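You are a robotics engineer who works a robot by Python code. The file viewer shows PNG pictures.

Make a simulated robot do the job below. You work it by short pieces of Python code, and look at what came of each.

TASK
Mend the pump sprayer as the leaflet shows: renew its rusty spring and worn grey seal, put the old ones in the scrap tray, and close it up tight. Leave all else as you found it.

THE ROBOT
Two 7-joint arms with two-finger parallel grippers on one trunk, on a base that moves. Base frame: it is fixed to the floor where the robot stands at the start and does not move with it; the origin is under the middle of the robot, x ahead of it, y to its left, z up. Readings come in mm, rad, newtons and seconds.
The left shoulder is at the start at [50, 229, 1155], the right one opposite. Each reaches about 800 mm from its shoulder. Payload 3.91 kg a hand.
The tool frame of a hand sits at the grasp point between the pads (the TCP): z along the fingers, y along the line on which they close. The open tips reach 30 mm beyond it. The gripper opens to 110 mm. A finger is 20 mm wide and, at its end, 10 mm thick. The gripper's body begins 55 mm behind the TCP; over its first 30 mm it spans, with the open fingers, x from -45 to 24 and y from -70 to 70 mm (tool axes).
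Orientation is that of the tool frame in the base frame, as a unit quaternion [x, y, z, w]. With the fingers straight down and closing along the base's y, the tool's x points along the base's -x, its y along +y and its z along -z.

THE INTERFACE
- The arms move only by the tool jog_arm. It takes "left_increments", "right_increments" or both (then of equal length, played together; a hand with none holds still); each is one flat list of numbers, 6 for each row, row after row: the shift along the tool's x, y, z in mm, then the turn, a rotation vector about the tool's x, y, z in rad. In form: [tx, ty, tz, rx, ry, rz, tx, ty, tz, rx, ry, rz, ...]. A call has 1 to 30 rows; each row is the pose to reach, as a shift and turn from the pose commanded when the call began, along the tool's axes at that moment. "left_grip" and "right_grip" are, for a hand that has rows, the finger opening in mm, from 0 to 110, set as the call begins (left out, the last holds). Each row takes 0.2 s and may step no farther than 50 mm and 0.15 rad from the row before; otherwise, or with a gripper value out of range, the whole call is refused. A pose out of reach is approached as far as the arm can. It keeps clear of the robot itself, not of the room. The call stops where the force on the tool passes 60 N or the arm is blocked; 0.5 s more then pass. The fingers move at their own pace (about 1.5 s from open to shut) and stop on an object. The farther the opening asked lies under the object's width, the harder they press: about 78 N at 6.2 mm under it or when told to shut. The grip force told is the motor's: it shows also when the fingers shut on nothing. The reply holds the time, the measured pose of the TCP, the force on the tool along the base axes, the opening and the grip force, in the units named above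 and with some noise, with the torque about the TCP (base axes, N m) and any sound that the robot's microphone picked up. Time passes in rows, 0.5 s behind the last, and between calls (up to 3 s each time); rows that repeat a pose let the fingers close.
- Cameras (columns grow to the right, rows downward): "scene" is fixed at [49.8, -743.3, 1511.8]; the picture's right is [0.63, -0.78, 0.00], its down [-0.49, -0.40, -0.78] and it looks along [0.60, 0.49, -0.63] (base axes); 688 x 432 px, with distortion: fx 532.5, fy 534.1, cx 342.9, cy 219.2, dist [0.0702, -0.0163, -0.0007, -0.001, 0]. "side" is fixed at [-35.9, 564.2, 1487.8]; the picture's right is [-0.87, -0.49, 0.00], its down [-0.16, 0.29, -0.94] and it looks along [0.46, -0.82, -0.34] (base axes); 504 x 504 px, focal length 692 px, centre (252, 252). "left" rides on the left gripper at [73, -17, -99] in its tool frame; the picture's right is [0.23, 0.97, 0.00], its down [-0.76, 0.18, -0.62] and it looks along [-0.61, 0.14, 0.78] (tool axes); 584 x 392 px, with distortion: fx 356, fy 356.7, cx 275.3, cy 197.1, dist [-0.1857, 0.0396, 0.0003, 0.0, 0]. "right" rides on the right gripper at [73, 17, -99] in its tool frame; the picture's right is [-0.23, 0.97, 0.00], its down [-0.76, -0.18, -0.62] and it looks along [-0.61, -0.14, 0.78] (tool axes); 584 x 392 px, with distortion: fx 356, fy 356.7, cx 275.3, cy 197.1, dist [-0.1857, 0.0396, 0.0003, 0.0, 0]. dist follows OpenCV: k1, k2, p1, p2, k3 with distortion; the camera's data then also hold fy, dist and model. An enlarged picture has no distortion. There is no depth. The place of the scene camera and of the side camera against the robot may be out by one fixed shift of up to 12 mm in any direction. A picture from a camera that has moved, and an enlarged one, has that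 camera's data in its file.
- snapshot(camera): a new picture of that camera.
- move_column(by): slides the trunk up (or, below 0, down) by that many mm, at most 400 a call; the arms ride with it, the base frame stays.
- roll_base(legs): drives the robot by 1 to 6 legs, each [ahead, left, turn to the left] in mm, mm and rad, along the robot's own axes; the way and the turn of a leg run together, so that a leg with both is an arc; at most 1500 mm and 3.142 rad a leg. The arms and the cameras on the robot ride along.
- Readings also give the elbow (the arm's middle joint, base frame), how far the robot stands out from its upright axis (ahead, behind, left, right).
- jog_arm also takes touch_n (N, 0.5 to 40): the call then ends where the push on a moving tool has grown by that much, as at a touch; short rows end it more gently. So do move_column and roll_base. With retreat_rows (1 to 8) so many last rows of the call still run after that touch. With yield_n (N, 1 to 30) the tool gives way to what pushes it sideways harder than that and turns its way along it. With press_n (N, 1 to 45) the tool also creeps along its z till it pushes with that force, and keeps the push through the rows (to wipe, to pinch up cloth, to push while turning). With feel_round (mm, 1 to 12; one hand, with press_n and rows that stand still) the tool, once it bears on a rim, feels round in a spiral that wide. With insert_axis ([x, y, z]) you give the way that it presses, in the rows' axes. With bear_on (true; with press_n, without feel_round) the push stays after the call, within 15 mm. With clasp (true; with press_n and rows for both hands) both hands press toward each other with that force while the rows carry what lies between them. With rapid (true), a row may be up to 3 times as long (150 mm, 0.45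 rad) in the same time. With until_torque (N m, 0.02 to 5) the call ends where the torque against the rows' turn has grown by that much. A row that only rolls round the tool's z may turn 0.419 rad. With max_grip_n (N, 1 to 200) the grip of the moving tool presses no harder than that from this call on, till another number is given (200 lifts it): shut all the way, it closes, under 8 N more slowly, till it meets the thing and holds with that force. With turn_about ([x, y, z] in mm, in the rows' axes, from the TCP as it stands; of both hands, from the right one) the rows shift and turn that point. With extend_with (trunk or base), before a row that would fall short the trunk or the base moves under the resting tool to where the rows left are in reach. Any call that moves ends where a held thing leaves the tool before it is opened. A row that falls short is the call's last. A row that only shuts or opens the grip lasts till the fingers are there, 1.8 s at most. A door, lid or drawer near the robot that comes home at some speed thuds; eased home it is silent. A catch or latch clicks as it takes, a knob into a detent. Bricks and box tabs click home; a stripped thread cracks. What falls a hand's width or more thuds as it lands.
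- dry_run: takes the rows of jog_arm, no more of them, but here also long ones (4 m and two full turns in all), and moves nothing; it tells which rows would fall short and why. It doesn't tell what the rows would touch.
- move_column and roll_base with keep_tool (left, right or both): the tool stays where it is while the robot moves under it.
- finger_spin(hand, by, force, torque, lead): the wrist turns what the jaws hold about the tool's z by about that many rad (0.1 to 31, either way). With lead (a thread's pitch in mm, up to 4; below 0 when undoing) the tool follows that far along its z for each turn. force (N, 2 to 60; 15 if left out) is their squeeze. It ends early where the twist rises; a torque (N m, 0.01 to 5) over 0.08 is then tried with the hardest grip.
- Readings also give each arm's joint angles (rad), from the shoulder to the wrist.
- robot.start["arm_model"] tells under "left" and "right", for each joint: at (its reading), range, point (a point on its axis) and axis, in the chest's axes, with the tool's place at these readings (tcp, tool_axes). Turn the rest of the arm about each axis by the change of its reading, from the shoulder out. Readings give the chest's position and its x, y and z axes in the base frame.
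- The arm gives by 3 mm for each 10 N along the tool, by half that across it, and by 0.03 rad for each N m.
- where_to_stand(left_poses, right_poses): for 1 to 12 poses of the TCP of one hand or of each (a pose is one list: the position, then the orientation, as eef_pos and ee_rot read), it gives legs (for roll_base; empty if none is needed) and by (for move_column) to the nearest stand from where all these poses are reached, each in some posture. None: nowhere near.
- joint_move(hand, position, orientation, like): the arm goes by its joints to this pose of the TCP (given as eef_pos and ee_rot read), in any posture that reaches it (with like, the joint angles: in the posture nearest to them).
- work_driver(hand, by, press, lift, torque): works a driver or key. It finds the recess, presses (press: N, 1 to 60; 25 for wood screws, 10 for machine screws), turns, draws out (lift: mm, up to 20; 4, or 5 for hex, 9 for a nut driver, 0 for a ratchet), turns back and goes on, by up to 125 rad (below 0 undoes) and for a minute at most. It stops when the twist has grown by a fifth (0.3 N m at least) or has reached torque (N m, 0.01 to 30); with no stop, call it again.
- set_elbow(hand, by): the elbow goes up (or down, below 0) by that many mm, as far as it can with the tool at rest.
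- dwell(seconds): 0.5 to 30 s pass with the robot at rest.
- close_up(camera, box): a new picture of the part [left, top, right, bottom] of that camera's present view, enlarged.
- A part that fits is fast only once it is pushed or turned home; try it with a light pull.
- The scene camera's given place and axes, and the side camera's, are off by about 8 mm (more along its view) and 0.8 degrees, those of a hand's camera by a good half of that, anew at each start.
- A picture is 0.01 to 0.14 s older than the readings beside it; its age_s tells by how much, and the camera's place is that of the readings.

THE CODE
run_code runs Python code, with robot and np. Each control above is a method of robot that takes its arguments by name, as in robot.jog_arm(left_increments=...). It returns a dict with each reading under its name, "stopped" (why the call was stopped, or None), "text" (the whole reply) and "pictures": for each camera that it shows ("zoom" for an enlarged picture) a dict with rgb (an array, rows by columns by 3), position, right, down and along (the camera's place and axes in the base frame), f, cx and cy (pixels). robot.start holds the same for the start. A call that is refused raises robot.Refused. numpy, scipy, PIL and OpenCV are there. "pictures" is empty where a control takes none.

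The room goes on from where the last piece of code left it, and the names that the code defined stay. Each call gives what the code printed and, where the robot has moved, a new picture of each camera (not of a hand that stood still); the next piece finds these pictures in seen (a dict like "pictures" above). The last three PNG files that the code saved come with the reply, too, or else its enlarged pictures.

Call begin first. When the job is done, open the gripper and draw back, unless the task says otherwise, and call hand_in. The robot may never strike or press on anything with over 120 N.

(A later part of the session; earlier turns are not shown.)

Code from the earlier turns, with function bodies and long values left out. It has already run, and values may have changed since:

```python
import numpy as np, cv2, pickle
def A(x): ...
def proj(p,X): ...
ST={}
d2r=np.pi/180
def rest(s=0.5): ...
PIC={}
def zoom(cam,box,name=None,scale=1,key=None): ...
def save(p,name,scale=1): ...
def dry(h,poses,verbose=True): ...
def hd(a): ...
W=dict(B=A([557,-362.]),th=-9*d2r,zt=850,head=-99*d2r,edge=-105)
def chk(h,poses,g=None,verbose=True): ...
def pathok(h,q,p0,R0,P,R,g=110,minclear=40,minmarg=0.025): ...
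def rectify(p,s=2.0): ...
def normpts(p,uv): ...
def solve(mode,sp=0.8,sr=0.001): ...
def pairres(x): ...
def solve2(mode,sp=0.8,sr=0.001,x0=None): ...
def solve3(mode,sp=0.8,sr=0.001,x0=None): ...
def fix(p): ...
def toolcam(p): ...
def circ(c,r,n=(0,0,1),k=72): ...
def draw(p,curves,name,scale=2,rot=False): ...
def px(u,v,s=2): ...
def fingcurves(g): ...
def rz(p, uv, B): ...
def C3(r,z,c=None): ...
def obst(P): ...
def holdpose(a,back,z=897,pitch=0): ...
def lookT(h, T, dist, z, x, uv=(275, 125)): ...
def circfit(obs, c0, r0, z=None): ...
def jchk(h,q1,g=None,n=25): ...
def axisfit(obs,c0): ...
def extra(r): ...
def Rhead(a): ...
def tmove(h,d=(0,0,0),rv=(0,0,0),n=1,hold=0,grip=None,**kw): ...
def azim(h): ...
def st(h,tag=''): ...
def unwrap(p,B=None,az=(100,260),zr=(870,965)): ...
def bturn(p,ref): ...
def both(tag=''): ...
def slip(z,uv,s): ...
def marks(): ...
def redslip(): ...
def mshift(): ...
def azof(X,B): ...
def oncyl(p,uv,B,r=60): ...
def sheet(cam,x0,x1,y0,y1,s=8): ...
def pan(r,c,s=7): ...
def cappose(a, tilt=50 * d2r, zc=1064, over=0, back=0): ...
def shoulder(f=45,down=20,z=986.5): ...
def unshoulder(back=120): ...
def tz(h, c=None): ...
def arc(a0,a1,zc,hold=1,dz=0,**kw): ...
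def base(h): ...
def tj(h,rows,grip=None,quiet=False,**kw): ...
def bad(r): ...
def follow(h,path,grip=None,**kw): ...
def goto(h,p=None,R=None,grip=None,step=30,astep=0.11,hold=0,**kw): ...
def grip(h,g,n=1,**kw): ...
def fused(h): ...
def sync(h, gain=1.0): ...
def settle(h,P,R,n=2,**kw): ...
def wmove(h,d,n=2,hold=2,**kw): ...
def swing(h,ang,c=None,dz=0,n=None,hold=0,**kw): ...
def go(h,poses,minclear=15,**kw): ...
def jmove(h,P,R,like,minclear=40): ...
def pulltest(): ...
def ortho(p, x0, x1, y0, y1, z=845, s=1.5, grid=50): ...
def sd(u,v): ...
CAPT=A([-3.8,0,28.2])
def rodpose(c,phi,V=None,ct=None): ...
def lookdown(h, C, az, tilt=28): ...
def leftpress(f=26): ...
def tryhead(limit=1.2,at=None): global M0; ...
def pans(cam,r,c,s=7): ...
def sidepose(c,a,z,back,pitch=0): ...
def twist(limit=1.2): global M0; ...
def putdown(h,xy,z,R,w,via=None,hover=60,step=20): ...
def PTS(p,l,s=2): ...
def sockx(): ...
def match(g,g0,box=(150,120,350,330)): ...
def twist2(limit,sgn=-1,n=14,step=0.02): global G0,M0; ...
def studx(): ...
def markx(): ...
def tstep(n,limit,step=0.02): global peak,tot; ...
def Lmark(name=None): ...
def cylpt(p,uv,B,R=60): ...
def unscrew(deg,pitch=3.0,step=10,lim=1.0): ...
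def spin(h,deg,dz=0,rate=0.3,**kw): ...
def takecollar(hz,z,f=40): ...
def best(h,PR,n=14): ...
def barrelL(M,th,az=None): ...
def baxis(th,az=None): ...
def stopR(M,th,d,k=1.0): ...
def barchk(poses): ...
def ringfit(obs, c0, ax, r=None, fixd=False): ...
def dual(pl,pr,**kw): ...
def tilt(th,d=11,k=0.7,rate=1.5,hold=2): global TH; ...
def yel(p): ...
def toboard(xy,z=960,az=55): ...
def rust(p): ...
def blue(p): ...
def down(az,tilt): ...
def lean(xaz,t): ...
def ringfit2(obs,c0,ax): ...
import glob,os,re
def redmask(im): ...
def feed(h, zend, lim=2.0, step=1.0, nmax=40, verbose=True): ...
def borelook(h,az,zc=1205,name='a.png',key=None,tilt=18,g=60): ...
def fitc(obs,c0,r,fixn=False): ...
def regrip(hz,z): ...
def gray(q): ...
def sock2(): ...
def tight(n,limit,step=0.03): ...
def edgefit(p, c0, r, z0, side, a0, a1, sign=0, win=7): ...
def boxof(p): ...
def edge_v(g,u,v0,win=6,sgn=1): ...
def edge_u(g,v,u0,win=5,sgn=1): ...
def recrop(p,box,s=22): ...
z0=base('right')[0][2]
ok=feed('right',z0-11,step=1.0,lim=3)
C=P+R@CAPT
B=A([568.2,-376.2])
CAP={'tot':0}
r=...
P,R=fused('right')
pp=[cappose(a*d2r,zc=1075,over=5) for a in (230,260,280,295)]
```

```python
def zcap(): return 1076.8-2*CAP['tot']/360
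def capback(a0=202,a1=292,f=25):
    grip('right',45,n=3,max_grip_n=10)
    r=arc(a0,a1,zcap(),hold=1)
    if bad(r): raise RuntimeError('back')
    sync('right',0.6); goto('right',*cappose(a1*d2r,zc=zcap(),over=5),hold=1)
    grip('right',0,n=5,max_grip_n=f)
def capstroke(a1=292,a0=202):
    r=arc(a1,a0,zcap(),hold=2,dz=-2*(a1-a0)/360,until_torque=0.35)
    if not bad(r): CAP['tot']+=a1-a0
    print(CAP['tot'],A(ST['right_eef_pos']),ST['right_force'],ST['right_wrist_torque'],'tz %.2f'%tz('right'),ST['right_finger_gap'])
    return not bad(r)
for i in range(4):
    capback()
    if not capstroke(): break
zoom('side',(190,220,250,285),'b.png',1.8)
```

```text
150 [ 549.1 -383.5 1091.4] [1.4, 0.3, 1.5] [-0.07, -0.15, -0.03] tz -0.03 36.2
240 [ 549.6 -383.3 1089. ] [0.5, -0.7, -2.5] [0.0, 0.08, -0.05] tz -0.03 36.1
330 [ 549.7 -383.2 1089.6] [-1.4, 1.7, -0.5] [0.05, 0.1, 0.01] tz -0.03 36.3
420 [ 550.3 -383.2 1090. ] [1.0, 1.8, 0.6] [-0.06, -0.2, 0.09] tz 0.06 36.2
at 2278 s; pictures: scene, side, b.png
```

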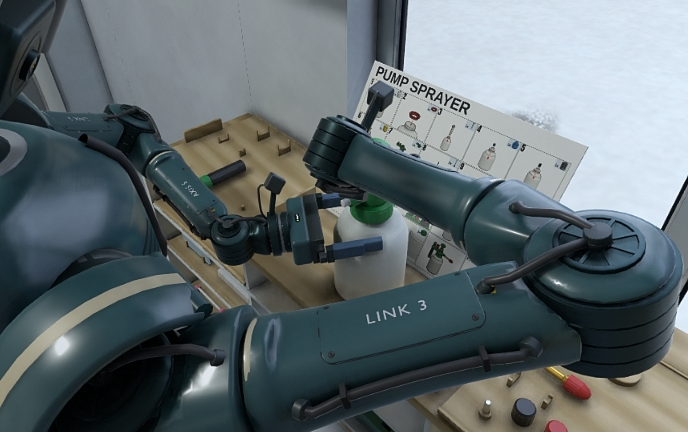

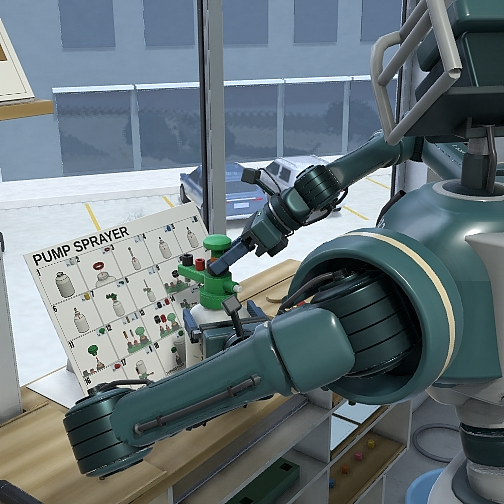

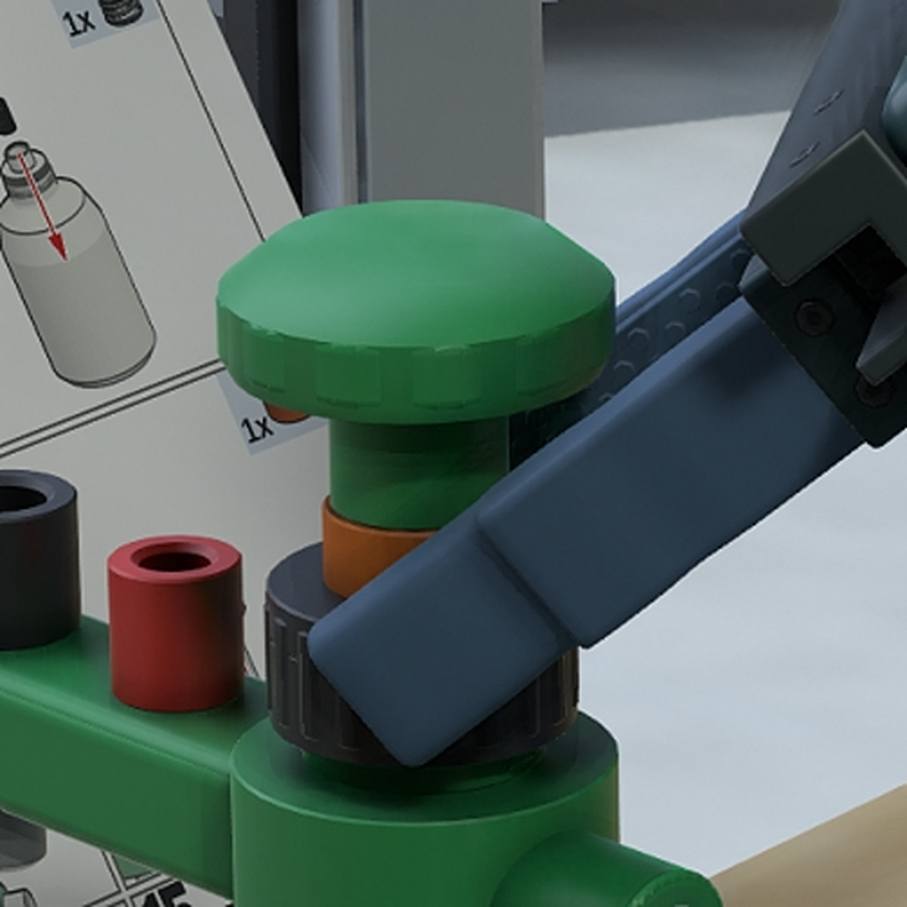

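```python
def zcap(): return 1077.2-2.5*CAP['tot']/360
def capstroke(a1=292,a0=202):
    r=arc(a1,a0,zcap(),hold=2,dz=-2.5*(a1-a0)/360,until_torque=0.35)
    if not bad(r): CAP['tot']+=a1-a0
    print(CAP['tot'],A(ST['right_eef_pos']),ST['right_force'],ST['right_wrist_torque'],'tz %.2f'%tz('right'),ST['right_finger_gap'])
    return not bad(r)
def capfine(a1=292,a0=202,step=6,lim=0.6):
    a=a1
    while a>a0+0.1:
        r=arc(a,a-step,zcap(),hold=3,dz=-2.5*step/360); a-=step; CAP['tot']+=step; CAP['a']=a
        T=tz('right'); print(CAP['tot'],'az %.1f'%(azim('right')+180),'tz %.2f'%T,ST['right_force'],ST['right_wrist_torque'],'LT',ST['left_wrist_torque'][2])
        if T>lim or bad(r): return False
    return True
ok=True
for i in range(4):
    capback()
    ok=capstroke()
    if not ok: break
if ok:
    capback(f=60); capfine(step=10,lim=0.25)
zoom('side',(190,220,250,285),'b.png',1.8)
```

```text
510 [ 548.8 -382.5 1090.3] [-0.3, 0.7, 2.0] [0.08, -0.06, 0.0] tz -0.02 35.8
600 [ 549.4 -382.6 1088.1] [-2.1, -0.2, -0.5] [0.05, 0.1, -0.02] tz -0.03 36.1
690 [ 549.1 -382.6 1089.5] [0.0, 1.7, 1.8] [0.07, 0.16, -0.02] tz -0.05 36.1
780 [ 549.6 -384.  1088.7] [-3.9, 0.0, 0.2] [-0.07, 0.0, 0.03] tz -0.00 36.4
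790 az 281.8 tz -0.02 [3.2, -0.9, 2.2] [0.0, 0.08, -0.08] LT 0.05
800 az 271.8 tz 0.03 [2.5, 0.4, 2.0] [0.04, 0.06, -0.02] LT 0.03
810 az 262.1 tz -0.03 [0.7, 1.1, 2.3] [0.07, 0.09, -0.04] LT 0.08
820 az 252.2 tz 0.05 [0.7, 1.2, -0.2] [0.03, 0.07, 0.04] LT 0.05
830 az 242.3 tz 0.04 [-2.8, 0.9, 1.8] [0.04, 0.09, 0.1] LT 0.01
840 az 232.1 tz -0.03 [-2.4, -0.9, 2.1] [0.07, 0.1, -0.01] LT 0.02
850 az 222.3 tz -0.00 [-1.6, -0.6, 2.8] [0.05, 0.09, 0.01] LT 0.06
860 az 211.8 tz 0.05 [-1.6, 0.3, 2.1] [0.06, 0.07, 0.07] LT 0.03
870 az 202.0 tz 0.05 [-3.6, 0.5, 2.8] [0.16, 0.22, 0.08] LT -0.04
at 2339 s; pictures: scene, side, b.png
```

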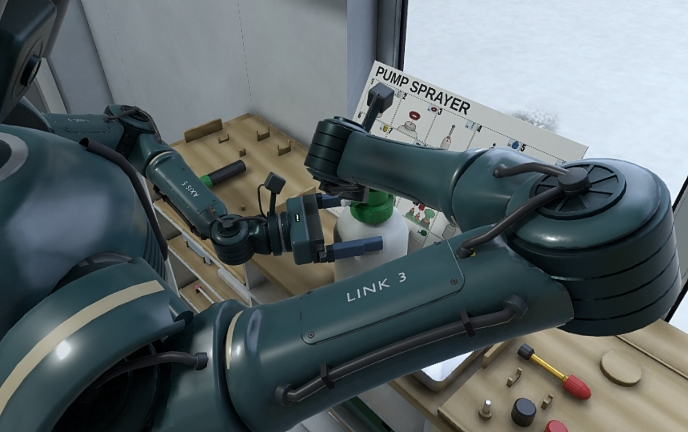

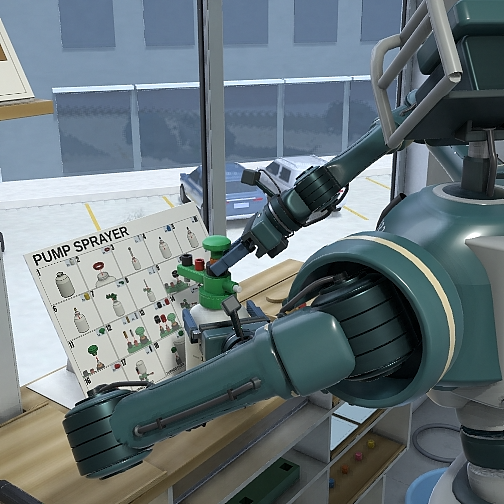

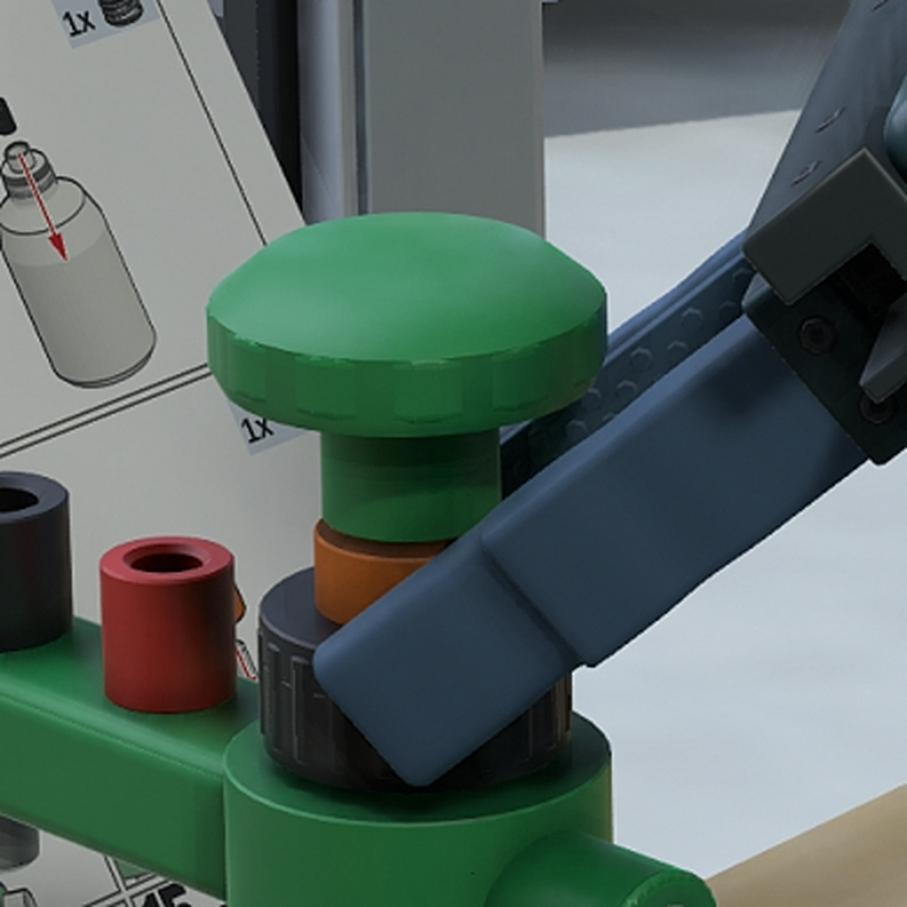

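```python
B=A([567.9,-376.0]); W['B']=B
capback(f=78); rest(); st('right')
ok=capfine(step=5,lim=0.5)
zoom('side',(190,220,250,285),'b.png',1.8)
```

```text
r p [ 575.9 -394.3 1084.8] az 111.8 F [-0.6  0.7 -0.1] T [0.03 0.05 0.02] gap 36.0 gf 78.0 q7 -1.391
875 az 287.0 tz 0.00 [-0.5, 2.0, 0.2] [0.03, 0.09, 0.0] LT 0.05
880 az 282.1 tz 0.01 [-0.5, 0.2, -0.3] [0.05, 0.08, 0.02] LT 0.03
885 az 276.8 tz -0.00 [1.0, -0.5, -0.1] [0.03, 0.09, -0.02] LT 0.04
890 az 271.9 tz 0.05 [1.5, -1.5, 0.5] [0.0, 0.09, 0.02] LT 0.02
895 az 267.2 tz 0.01 [0.5, 1.7, 1.3] [0.06, 0.03, 0.0] LT 0.03
900 az 262.0 tz -0.02 [-1.0, 1.4, 0.7] [0.07, 0.08, 0.0] LT 0.05
905 az 256.8 tz 0.02 [1.2, 0.2, -1.1] [0.02, 0.03, 0.0] LT 0.06
910 az 252.2 tz 0.02 [0.4, -0.2, 2.4] [0.07, 0.1, 0.01] LT 0.03
915 az 247.1 tz 0.03 [3.0, -0.6, 0.3] [0.03, 0.07, -0.03] LT 0.01
920 az 241.9 tz 0.02 [3.3, 1.1, -0.2] [0.03, 0.06, -0.03] LT 0.02
925 az 237.0 tz 0.02 [5.0, 1.2, -0.2] [0.05, 0.05, -0.05] LT -0.01
930 az 232.0 tz -0.01 [1.1, 0.5, 3.0] [0.0, 0.08, -0.02] LT 0.05
935 az 227.0 tz -0.02 [2.1, 0.6, 3.7] [0.14, 0.23, -0.04] LT -0.01
940 az 222.2 tz 0.03 [1.4, -0.6, 2.7] [0.2, 0.24, 0.01] LT -0.04
945 az 217.1 tz -0.00 [1.5, -0.2, 3.0] [0.2, 0.22, -0.02] LT 0.01
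950 az 212.2 tz 0.03 [1.1, 0.3, 2.0] [0.22, 0.25, 0.02] LT -0.07
955 az 207.2 tz 0.01 [1.8, 0.2, 3.1] [0.18, 0.32, 0.0] LT -0.03
960 az 202.2 tz 0.06 [-0.3, 1.1, 3.1] [0.21, 0.3, 0.08] LT 0.0
at 2362 s; pictures: scene, side, b.png
```

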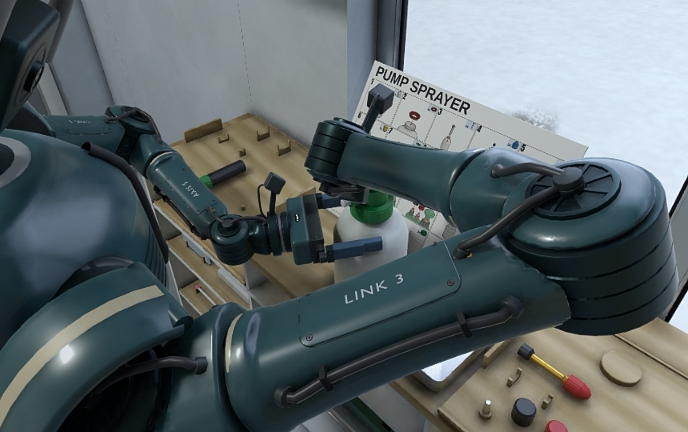

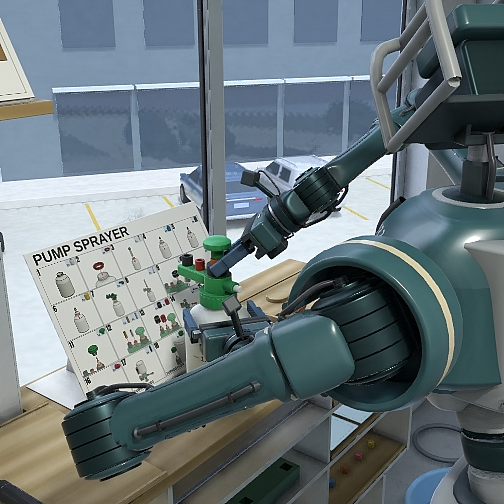

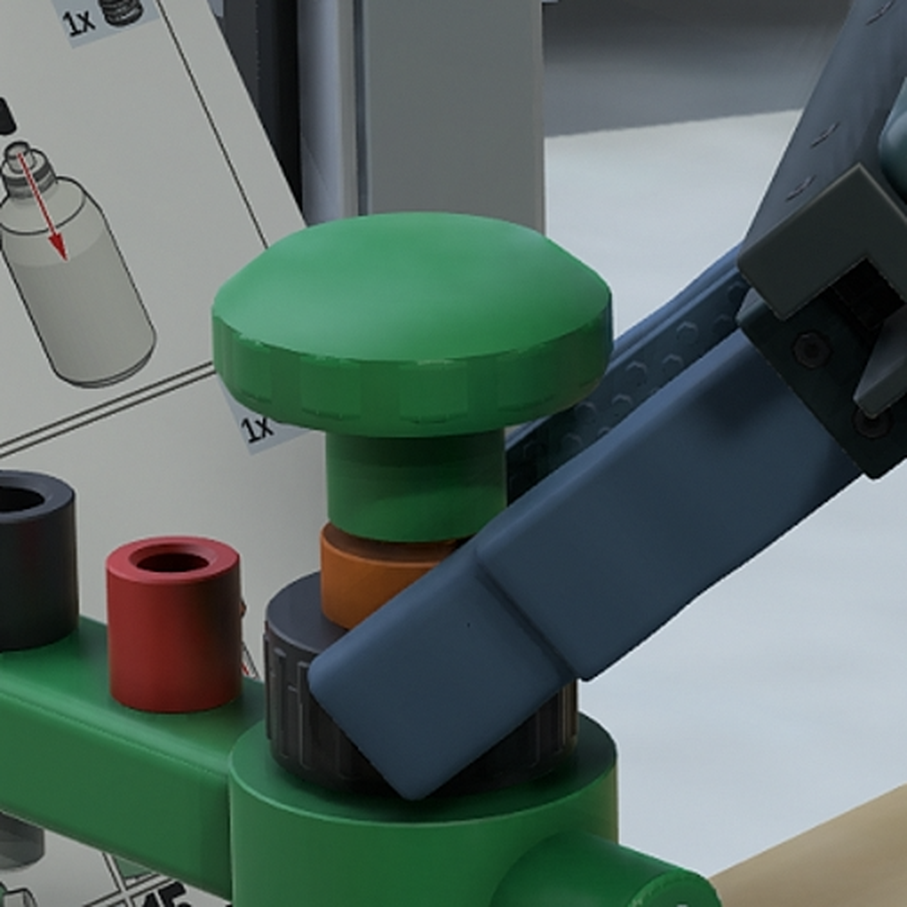

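```python
capback(202,262,f=40); ok=capstroke(262,202)
if ok:
    capback(f=78); rest(); st('right')
    ok=capfine(step=3,lim=0.55)
zoom('side',(190,220,250,285),'b.png',1.8)
```

```text
1020 [ 550.3 -382.8 1085.5] [1.2, 0.9, 0.1] [0.0, 0.12, 0.03] tz 0.02 36.1
 r p [ 575.  -394.4 1086.1] az 111.5 F [-0.6  0.8  0.3] T [0.   0.08 0.  ] gap 35.6 gf 78.2 q7 -1.389
1023 az 288.5 tz 0.03 [0.4, 1.7, -0.3] [0.06, 0.02, 0.01] LT -0.01
1026 az 285.3 tz 0.01 [1.2, -0.4, -0.3] [0.01, 0.05, -0.01] LT -0.03
1029 az 282.6 tz 0.03 [0.8, 1.9, 0.3] [0.02, 0.07, 0.01] LT 0.01
1032 az 279.5 tz 0.04 [0.7, 2.5, -0.3] [0.04, 0.05, 0.02] LT -0.03
1035 az 276.5 tz 0.03 [-0.2, 2.3, -0.3] [0.04, 0.1, 0.03] LT 0.0
1038 az 273.8 tz 0.02 [-0.4, 1.9, 1.9] [0.01, 0.1, 0.02] LT 0.0
1041 az 270.8 tz 0.00 [0.6, 2.3, 0.3] [0.03, 0.06, -0.01] LT 0.03
1044 az 267.7 tz -0.01 [-0.7, 1.6, 0.4] [0.05, 0.08, 0.01] LT -0.01
1047 az 264.8 tz -0.01 [0.2, 2.6, -0.1] [0.05, 0.08, -0.01] LT 0.01
1050 az 261.8 tz -0.01 [-0.4, 1.4, 0.2] [0.0, 0.05, 0.0] LT -0.02
1053 az 258.6 tz 0.04 [1.3, 3.2, 0.5] [0.04, 0.07, 0.03] LT -0.01
1056 az 255.8 tz 0.05 [-0.2, 1.9, 0.3] [0.0, 0.09, 0.06] LT -0.03
1059 az 252.8 tz 0.03 [-0.5, 1.5, -0.4] [0.01, 0.04, 0.05] LT -0.07
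1062 az 249.8 tz 0.11 [-0.2, 1.3, 0.0] [0.04, 0.1, 0.12] LT -0.06
1065 az 246.8 tz 0.08 [-0.1, 1.4, 2.7] [0.0, 0.05, 0.09] LT -0.03
1068 az 243.4 tz 0.22 [2.3, 0.8, 3.2] [0.05, 0.07, 0.19] LT -0.05
1071 az 240.7 tz 0.17 [1.3, 1.5, 3.2] [0.05, 0.06, 0.16] LT -0.17
1074 az 237.9 tz 0.18 [0.6, -0.1, -0.6] [0.09, 0.08, 0.17] LT -0.12
1077 az 234.9 tz 0.27 [0.0, -0.5, 0.6] [0.07, 0.0, 0.26] LT -0.15
1080 az 232.0 tz 0.29 [0.8, -1.3, 0.1] [0.1, 0.05, 0.26] LT -0.17
1083 az 229.6 tz 0.63 [2.6, -2.3, 1.1] [0.01, 0.05, 0.56] LT -0.34
at 2397 s; pictures: scene, right, side, b.png
```

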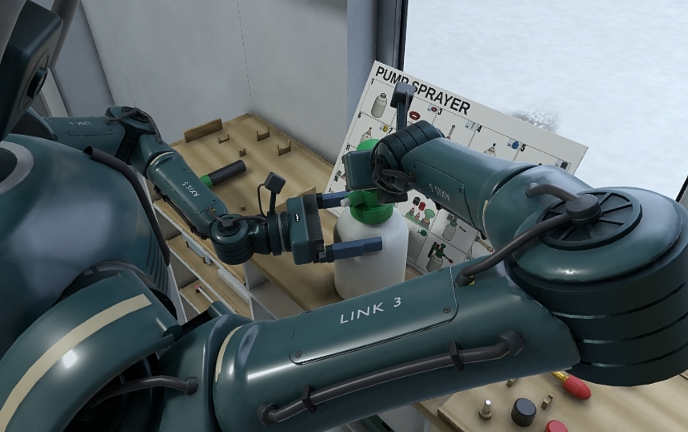

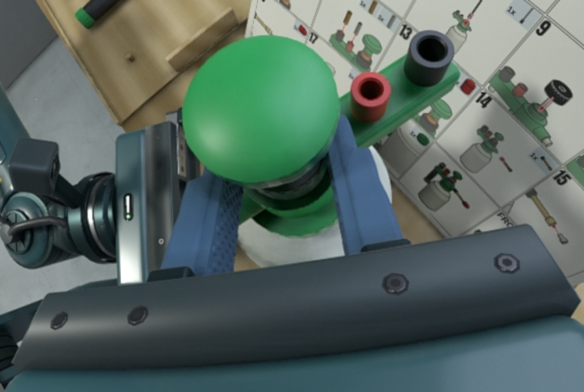

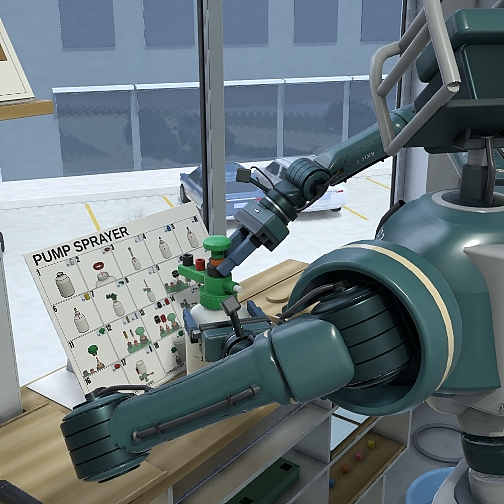

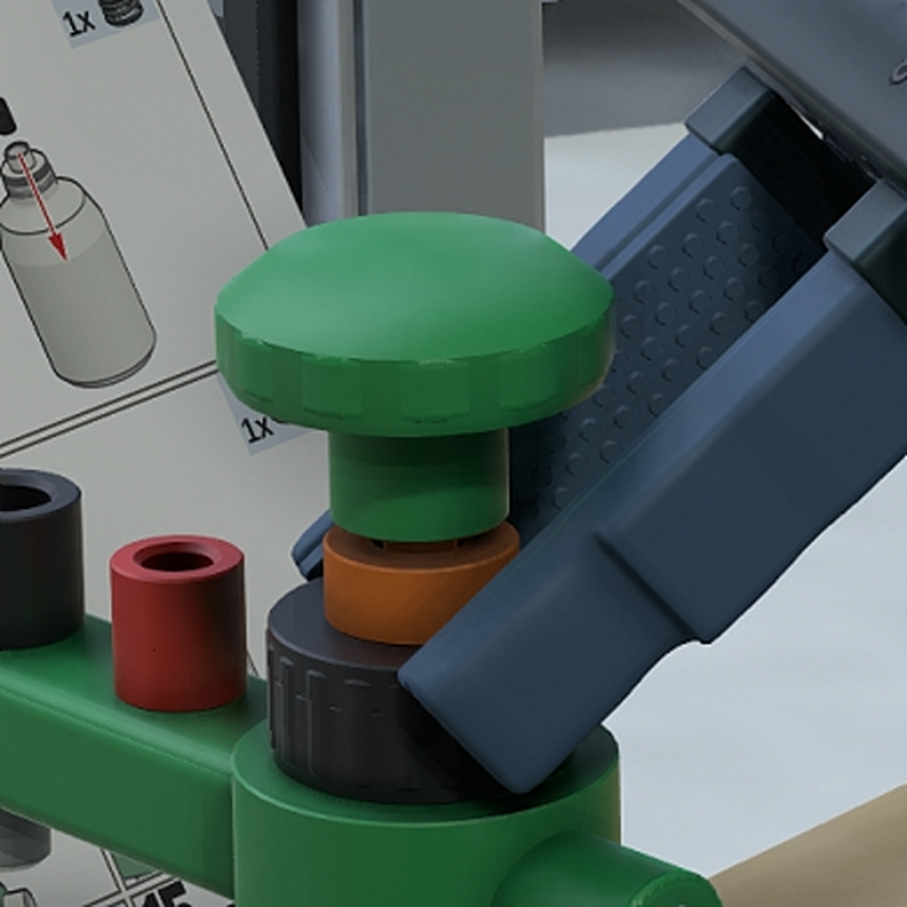

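```python
for i in range(8):
    rest(1.0); print(ST['t'],'az %.1f'%(azim('right')+180),'tz %.2f'%tz('right'),ST['right_force'],ST['right_wrist_torque'],'LT',ST['left_wrist_torque'][2])
```

```text
2398.3 az 229.4 tz 0.51 [0.6, -2.6, 1.7] [0.02, 0.06, 0.47] LT -0.31
2399.3 az 229.3 tz 0.47 [1.6, -2.8, 1.1] [0.01, 0.04, 0.41] LT -0.38
2400.3 az 229.3 tz 0.40 [0.9, -2.0, 1.3] [0.01, 0.01, 0.36] LT -0.33
2401.3 az 229.3 tz 0.41 [1.7, -1.0, 1.7] [0.02, 0.06, 0.37] LT -0.38
2402.3 az 229.3 tz 0.45 [1.8, -1.4, 0.4] [0.0, 0.02, 0.41] LT -0.37
2403.3 az 229.3 tz 0.40 [1.6, -2.7, 2.2] [0.02, 0.01, 0.34] LT -0.34
2404.3 az 229.3 tz 0.42 [1.8, -1.8, 1.1] [0.04, 0.06, 0.37] LT -0.38
2405.3 az 229.3 tz 0.52 [1.7, -1.8, 1.9] [0.01, 0.08, 0.47] LT -0.43
at 2405 s; pictures: scene, side
```

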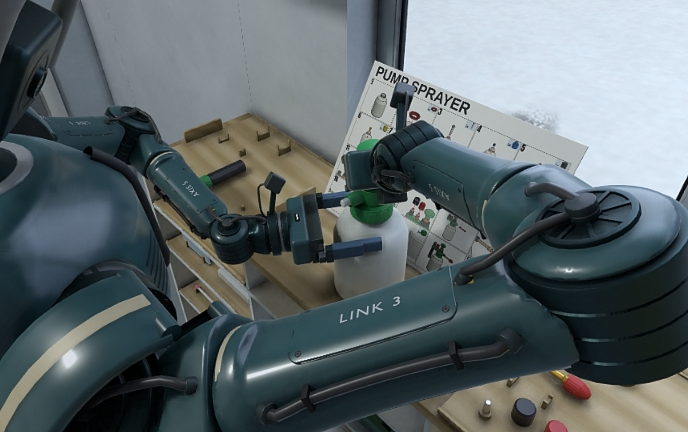

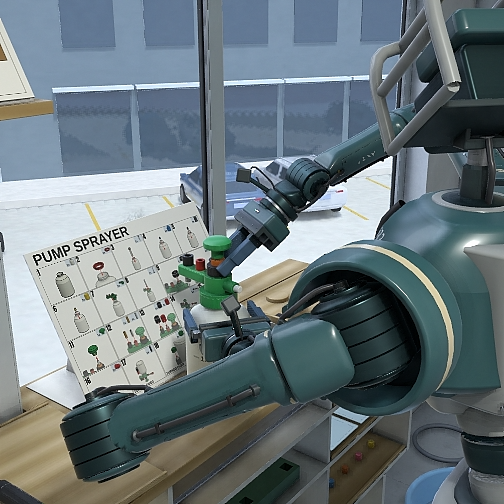

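```python
def capx(): return gray(zoom('side',(205,255,235,280)))
C0=capx(); save(np.dstack([C0]*3).astype(np.uint8)*2,'a.png',1.5)
a=CAP['a']
for i in range(6):
    arc(a,a-1.7,zcap(),hold=3); a-=1.7; CAP['tot']+=1.7; CAP['a']=a
    g=capx(); T=tz('right')
    print('%.1f'%CAP['tot'],'az %.1f'%(azim('right')+180),'tz %.2f'%T,ST['right_force'],ST['right_wrist_torque'],'LT',ST['left_wrist_torque'][2],ST['right_finger_gap'])
    if T>0.85: break
for i in range(4):
    rest(1.0); print('tz %.2f'%tz('right'),'az %.1f'%(azim('right')+180))
save(np.dstack([capx()]*3).astype(np.uint8)*2,'b.png',1.5)
```

```text
1084.7 az 228.3 tz 0.92 [1.5, -5.2, 1.6] [0.17, -0.01, 0.82] LT -0.72 35.6
tz 0.68 az 228.3
tz 0.61 az 228.2
tz 0.55 az 228.0
tz 0.57 az 228.0
at 2410 s; pictures: scene, side, a.png, b.png
```

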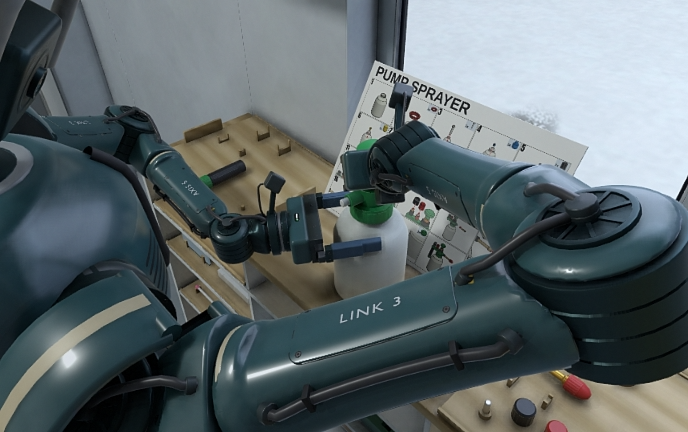

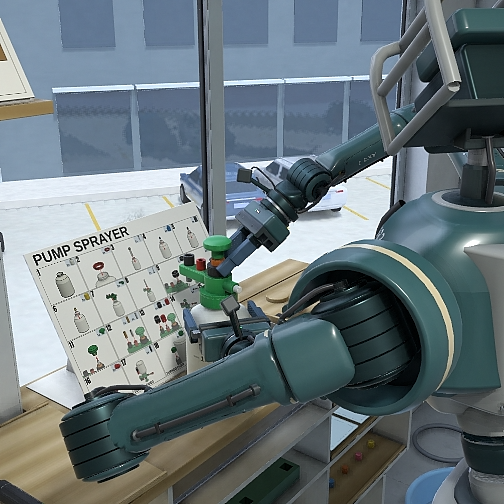

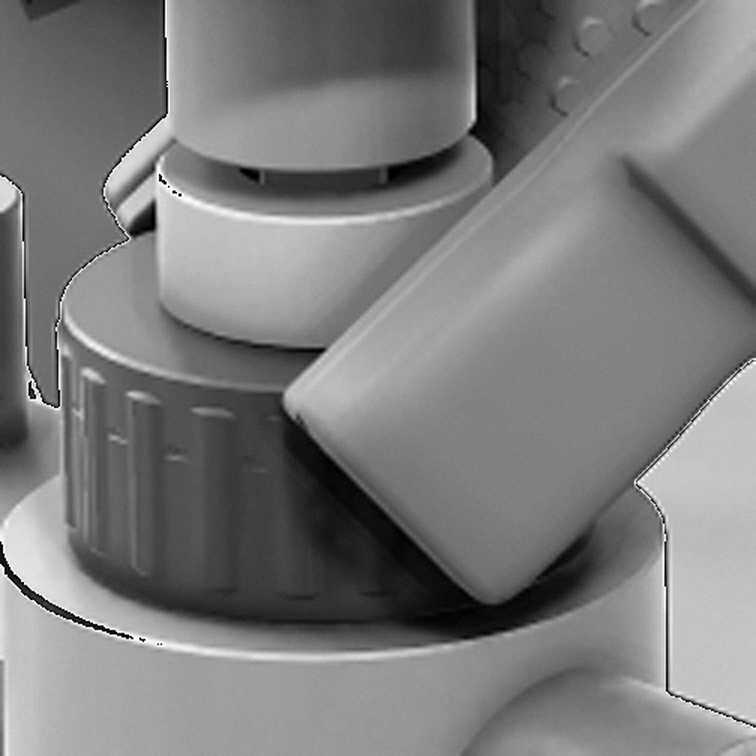

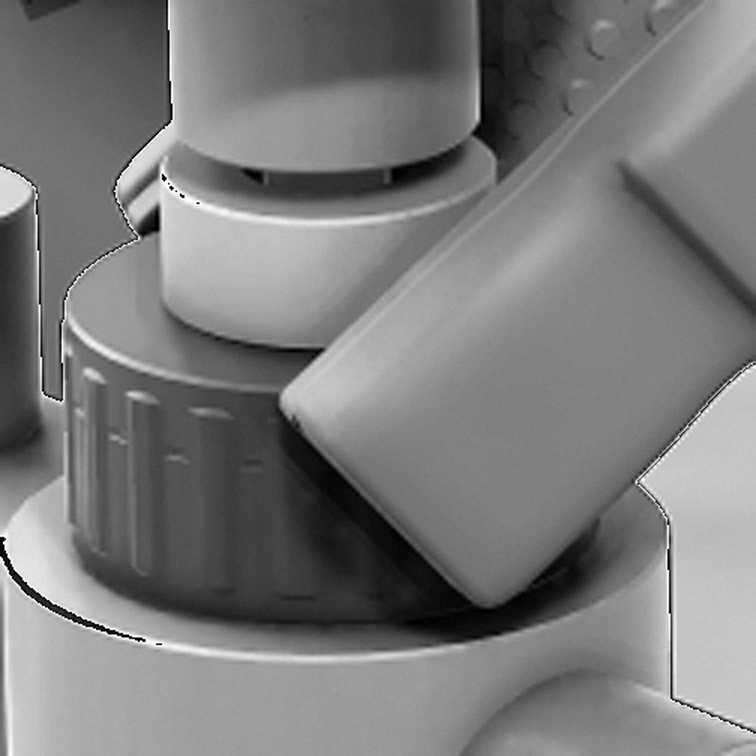

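```python
a=CAP['a']; arc(a,a+1.8,zcap(),hold=3); a+=1.8; print('tz %.2f'%tz('right'))
grip('right',46,n=3,max_grip_n=10); grip('right',60,n=3)
goto('right',*cappose(a*d2r,zc=zcap(),over=5,back=55),step=12); sync('right')
W['skip']=('lance','handle')
pr=[(A([*B,1190])+hd(a*d2r)*50,cappose(a*d2r,tilt=25*d2r)[1]),(A([*B,1175]),Rhead(-17*d2r))]
chk('right',pr,70)
go('right',pr,step=20,grip=70,minclear=8)
settle('right',A([*B,1165]),Rhead(-17*d2r)); rest(); both()
p=zoom('right',(130,0,430,220),'a.png',2,key='top1')
p=zoom('side',(165,195,265,315),key='top1s'); draw(fix(p),[circ([*B,1124],10),circ([*B,1055],24.5),circ([*B,1028],33)],'b.png',2)
```

```text
tz 0.01
  chk [ 535. -414. 1190.] clear 22 fing/knob ikerr 0 [ 2.39  0.61 -1.98  1.79 -0.93  1.11  0.03]
  chk [ 568. -376. 1175.] clear 25 fing/knob ikerr 0 [ 2.4   0.12 -2.21  1.32 -0.64  1.43  1.  ]
 r p [ 569.6 -375.8 1164.5] az -17.0 F [ 0.5 -0.4  0.7] T [-0.01  0.01 -0.01] gap 69.8 gf 0.1 q7 1.007
      left F [-0.7 -1.  30.7] T [-0.6  -0.49 -0.02] 105.4 33.1 [ 547.8 -359.7  986.3]
at 2422 s; pictures: scene, right, side, a.png, b.png
```

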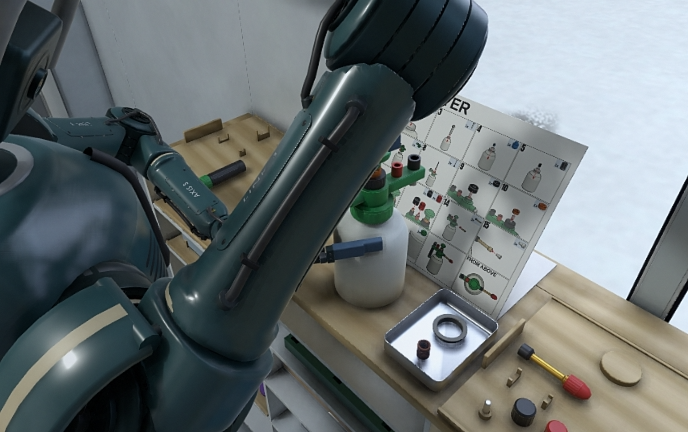

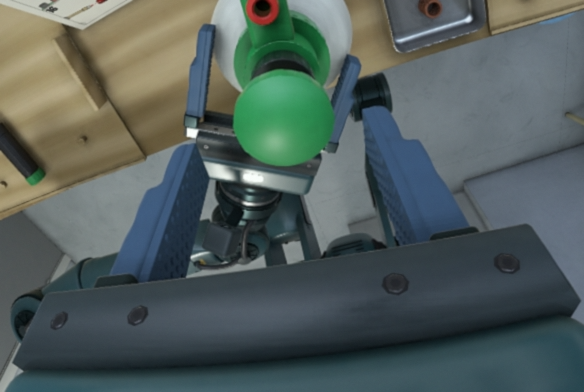

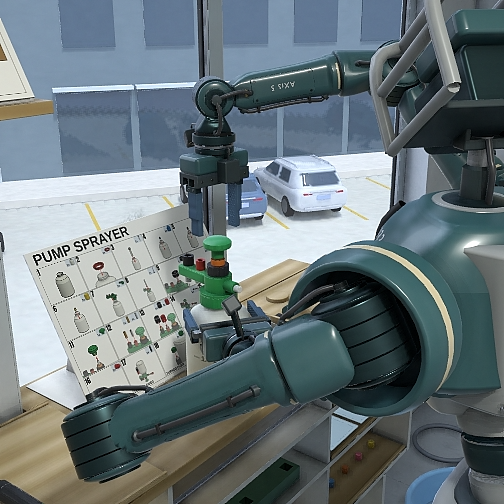

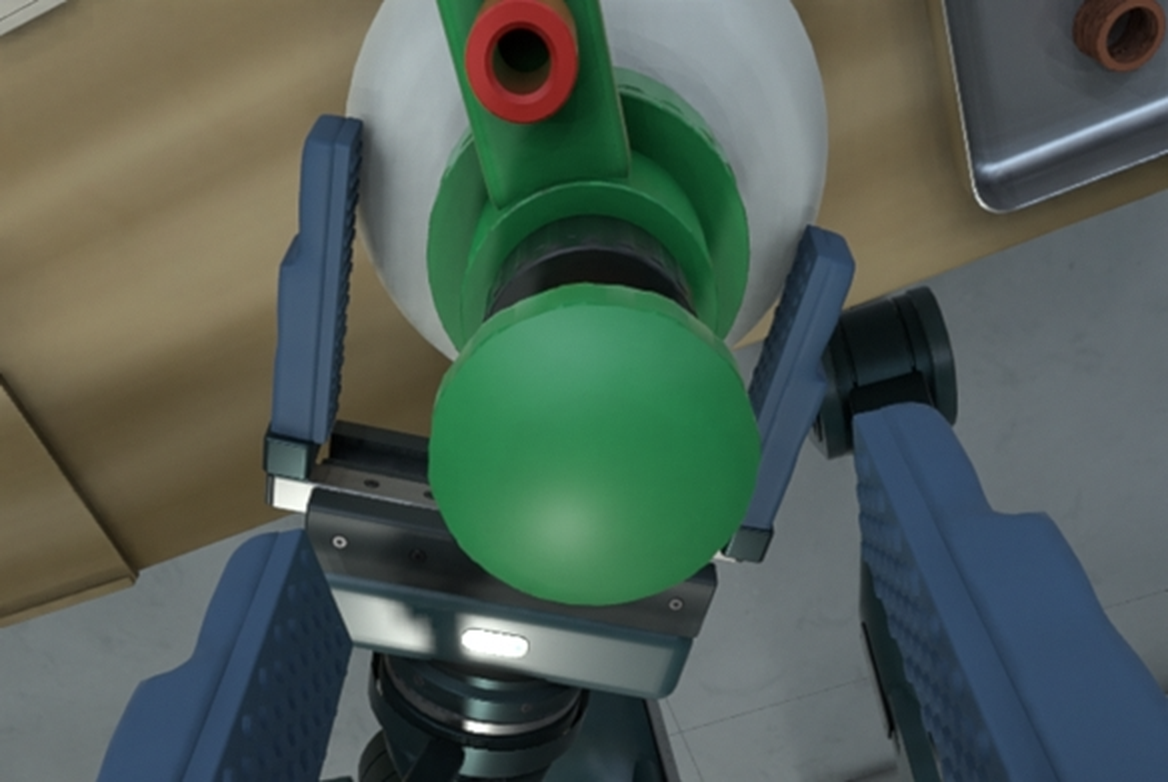

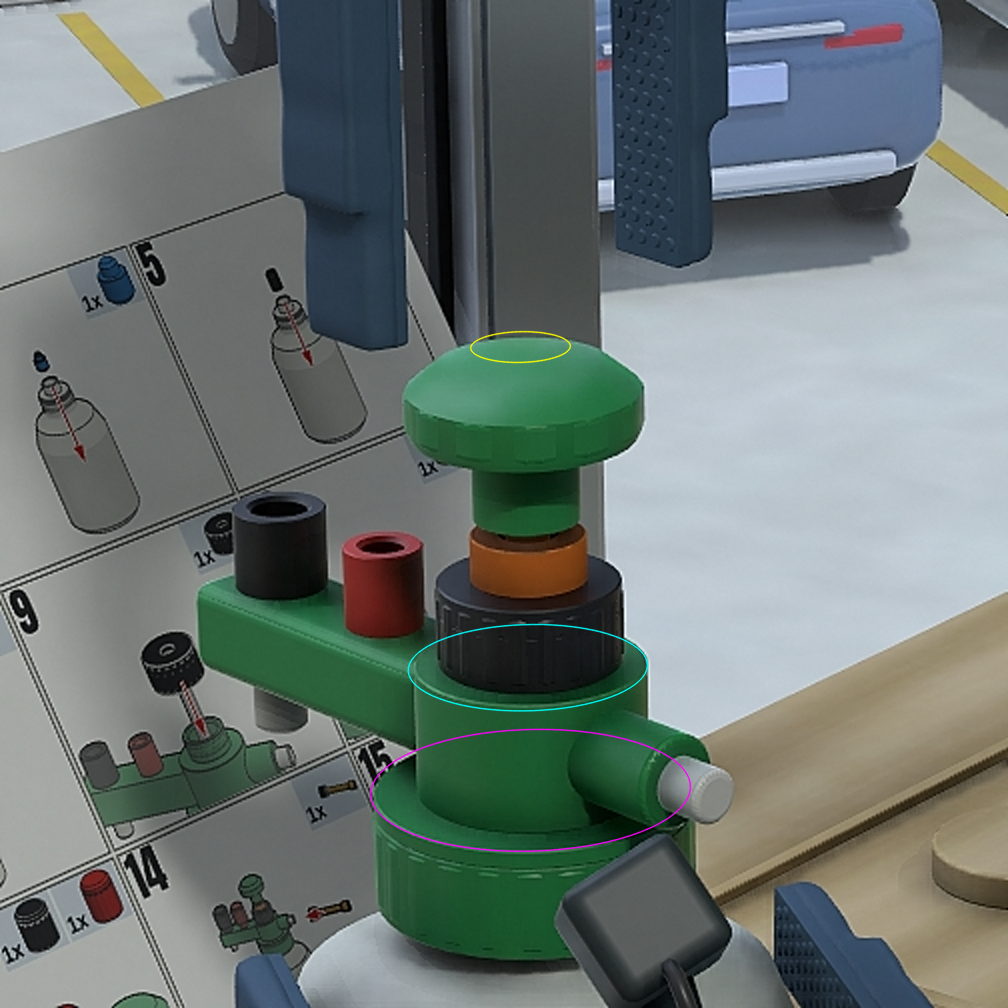

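```python
def orange(im):
    im=im.astype(int); return ((im[...,0]>1.5*im[...,1])&(im[...,0]<2.6*im[...,1])&(im[...,1]>1.7*im[...,2])&(im[...,0]>70))
keys=list(PIC.keys()); keys=keys[:keys.index('rod1')]
out=[]
for k in keys:
    p=PIC[k]
    if 'position' not in p: continue
    try: uv=proj(fix(p) if 'cam' in p and ('tool' in p or p['cam'] in('side','scene')) else p,A([560,-365.8,1088]))
    except Exception as e: continue
    d=np.linalg.norm(A(p['position'])-A([560,-365.8,1088])); h,w=p['rgb'].shape[:2]
    if 0<uv[0]<w and 0<uv[1]<h and (A([560,-365.8,1088])-A(p['position']))@A(p['along'])>0:
        el=np.degrees(np.arcsin((p['position'][2]-1088)/d)); out.append((k,p['f']/d,el,uv)); print(k,p.get('cam'),'px/mm %.1f elev %.0f'%(p['f']/d,el),uv.round())
tiles=[]
for k,s,el,uv in out:
    p=PIC[k]; Mx=A([[4/s,0,150-uv[0]*4/s],[0,4/s,150-uv[1]*4/s]]); im=cv2.warpAffine(p['rgb'],Mx,(300,300),flags=cv2.INTER_CUBIC); cv2.putText(im,k,(3,14),0,0.5,(255,255,0),1); tiles.append(im)
while len(tiles)%5: tiles.append(tiles[0]*0)
save(np.vstack([np.hstack(tiles[i:i+5]) for i in range(0,len(tiles),5)]),'a.png',1)
```

```text
r1 right px/mm 1.1 elev 21 [304. 194.]
r1z right px/mm 2.0 elev 21 [325. 303.]
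r2 right px/mm 1.1 elev 21 [321. 207.]
r2z right px/mm 2.0 elev 21 [354. 383.]
r3 right px/mm 1.1 elev 21 [322. 207.]
r3z right px/mm 2.0 elev 21 [354. 383.]
L0 left px/mm 0.8 elev 1 [406. 221.]
L1 left px/mm 1.2 elev 31 [409.  37.]
L1z left px/mm 2.0 elev 31 [519.  70.]
L2 left px/mm 1.5 elev 45 [201.  35.]
L2z left px/mm 2.5 elev 45 [154.  72.]
L3 left px/mm 1.4 elev 54 [224.  13.]
L3z left px/mm 2.3 elev 54 [193.  31.]
L4 left px/mm 1.1 elev 26 [146. 176.]
L4z left px/mm 1.9 elev 26 [ 65. 316.]
L5 left px/mm 1.2 elev 8 [103.  74.]
R0 right px/mm 0.8 elev 16 [207. 313.]
R1 right px/mm 1.1 elev 44 [380. 184.]
R1z right px/mm 1.9 elev 44 [459. 330.]
R2 right px/mm 0.9 elev 16 [404.  73.]
R2z right px/mm 1.5 elev 16 [506. 138.]
R3 right px/mm 1.3 elev 27 [514. 199.]
R4 right px/mm 1.3 elev 56 [273. 360.]
R5 right px/mm 1.3 elev 69 [224. 155.]
R5z right px/mm 2.1 elev 69 [198. 283.]
R7 right px/mm 1.8 elev 77 [250.  28.]
R7z right px/mm 2.9 elev 77 [239.  61.]
S0 scene px/mm 0.7 elev 34 [364. 165.]
D0 side px/mm 1.6 elev 20 [472. 182.]
m1 right px/mm 2.4 elev 44 [353. 390.]
m3 scene px/mm 1.6 elev 34 [286.  87.]
n2 side px/mm 1.9 elev 20 [214.  28.]
at 2422 s; pictures: none, as the robot has not moved
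```

```python
print(os.getcwd(),len(tiles))
sel=[o for o in out if o[0] in('r1z','r2z','r3z','L4z','D0','n2','m3','R2z','L1z')]
tiles=[]
def tile(k,p,s,uv):
    z=7/s; Mx=A([[z,0,200-uv[0]*z],[0,z,200-uv[1]*z]]); im=cv2.warpAffine(p['rgb'],Mx,(400,400),flags=cv2.INTER_CUBIC); cv2.putText(im,k,(3,14),0,0.5,(255,255,0),1); return im
for k,s,el,uv in sel: tiles.append(tile(k,PIC[k],s,uv))
p=zoom('side',(75,125,265,315),key='top1w'); X=A([*B,1088]); tiles.append(tile('now',p,p['f']/np.linalg.norm(A(p['position'])-X),proj(fix(p),X)))
while len(tiles)%4: tiles.append(tiles[0]*0)
save(np.vstack([np.hstack(tiles[i:i+4]) for i in range(0,len(tiles),4)]),'b.png',1)
```

```text
/workdir/runs/start0 35
at 2422 s; pictures: b.png
```

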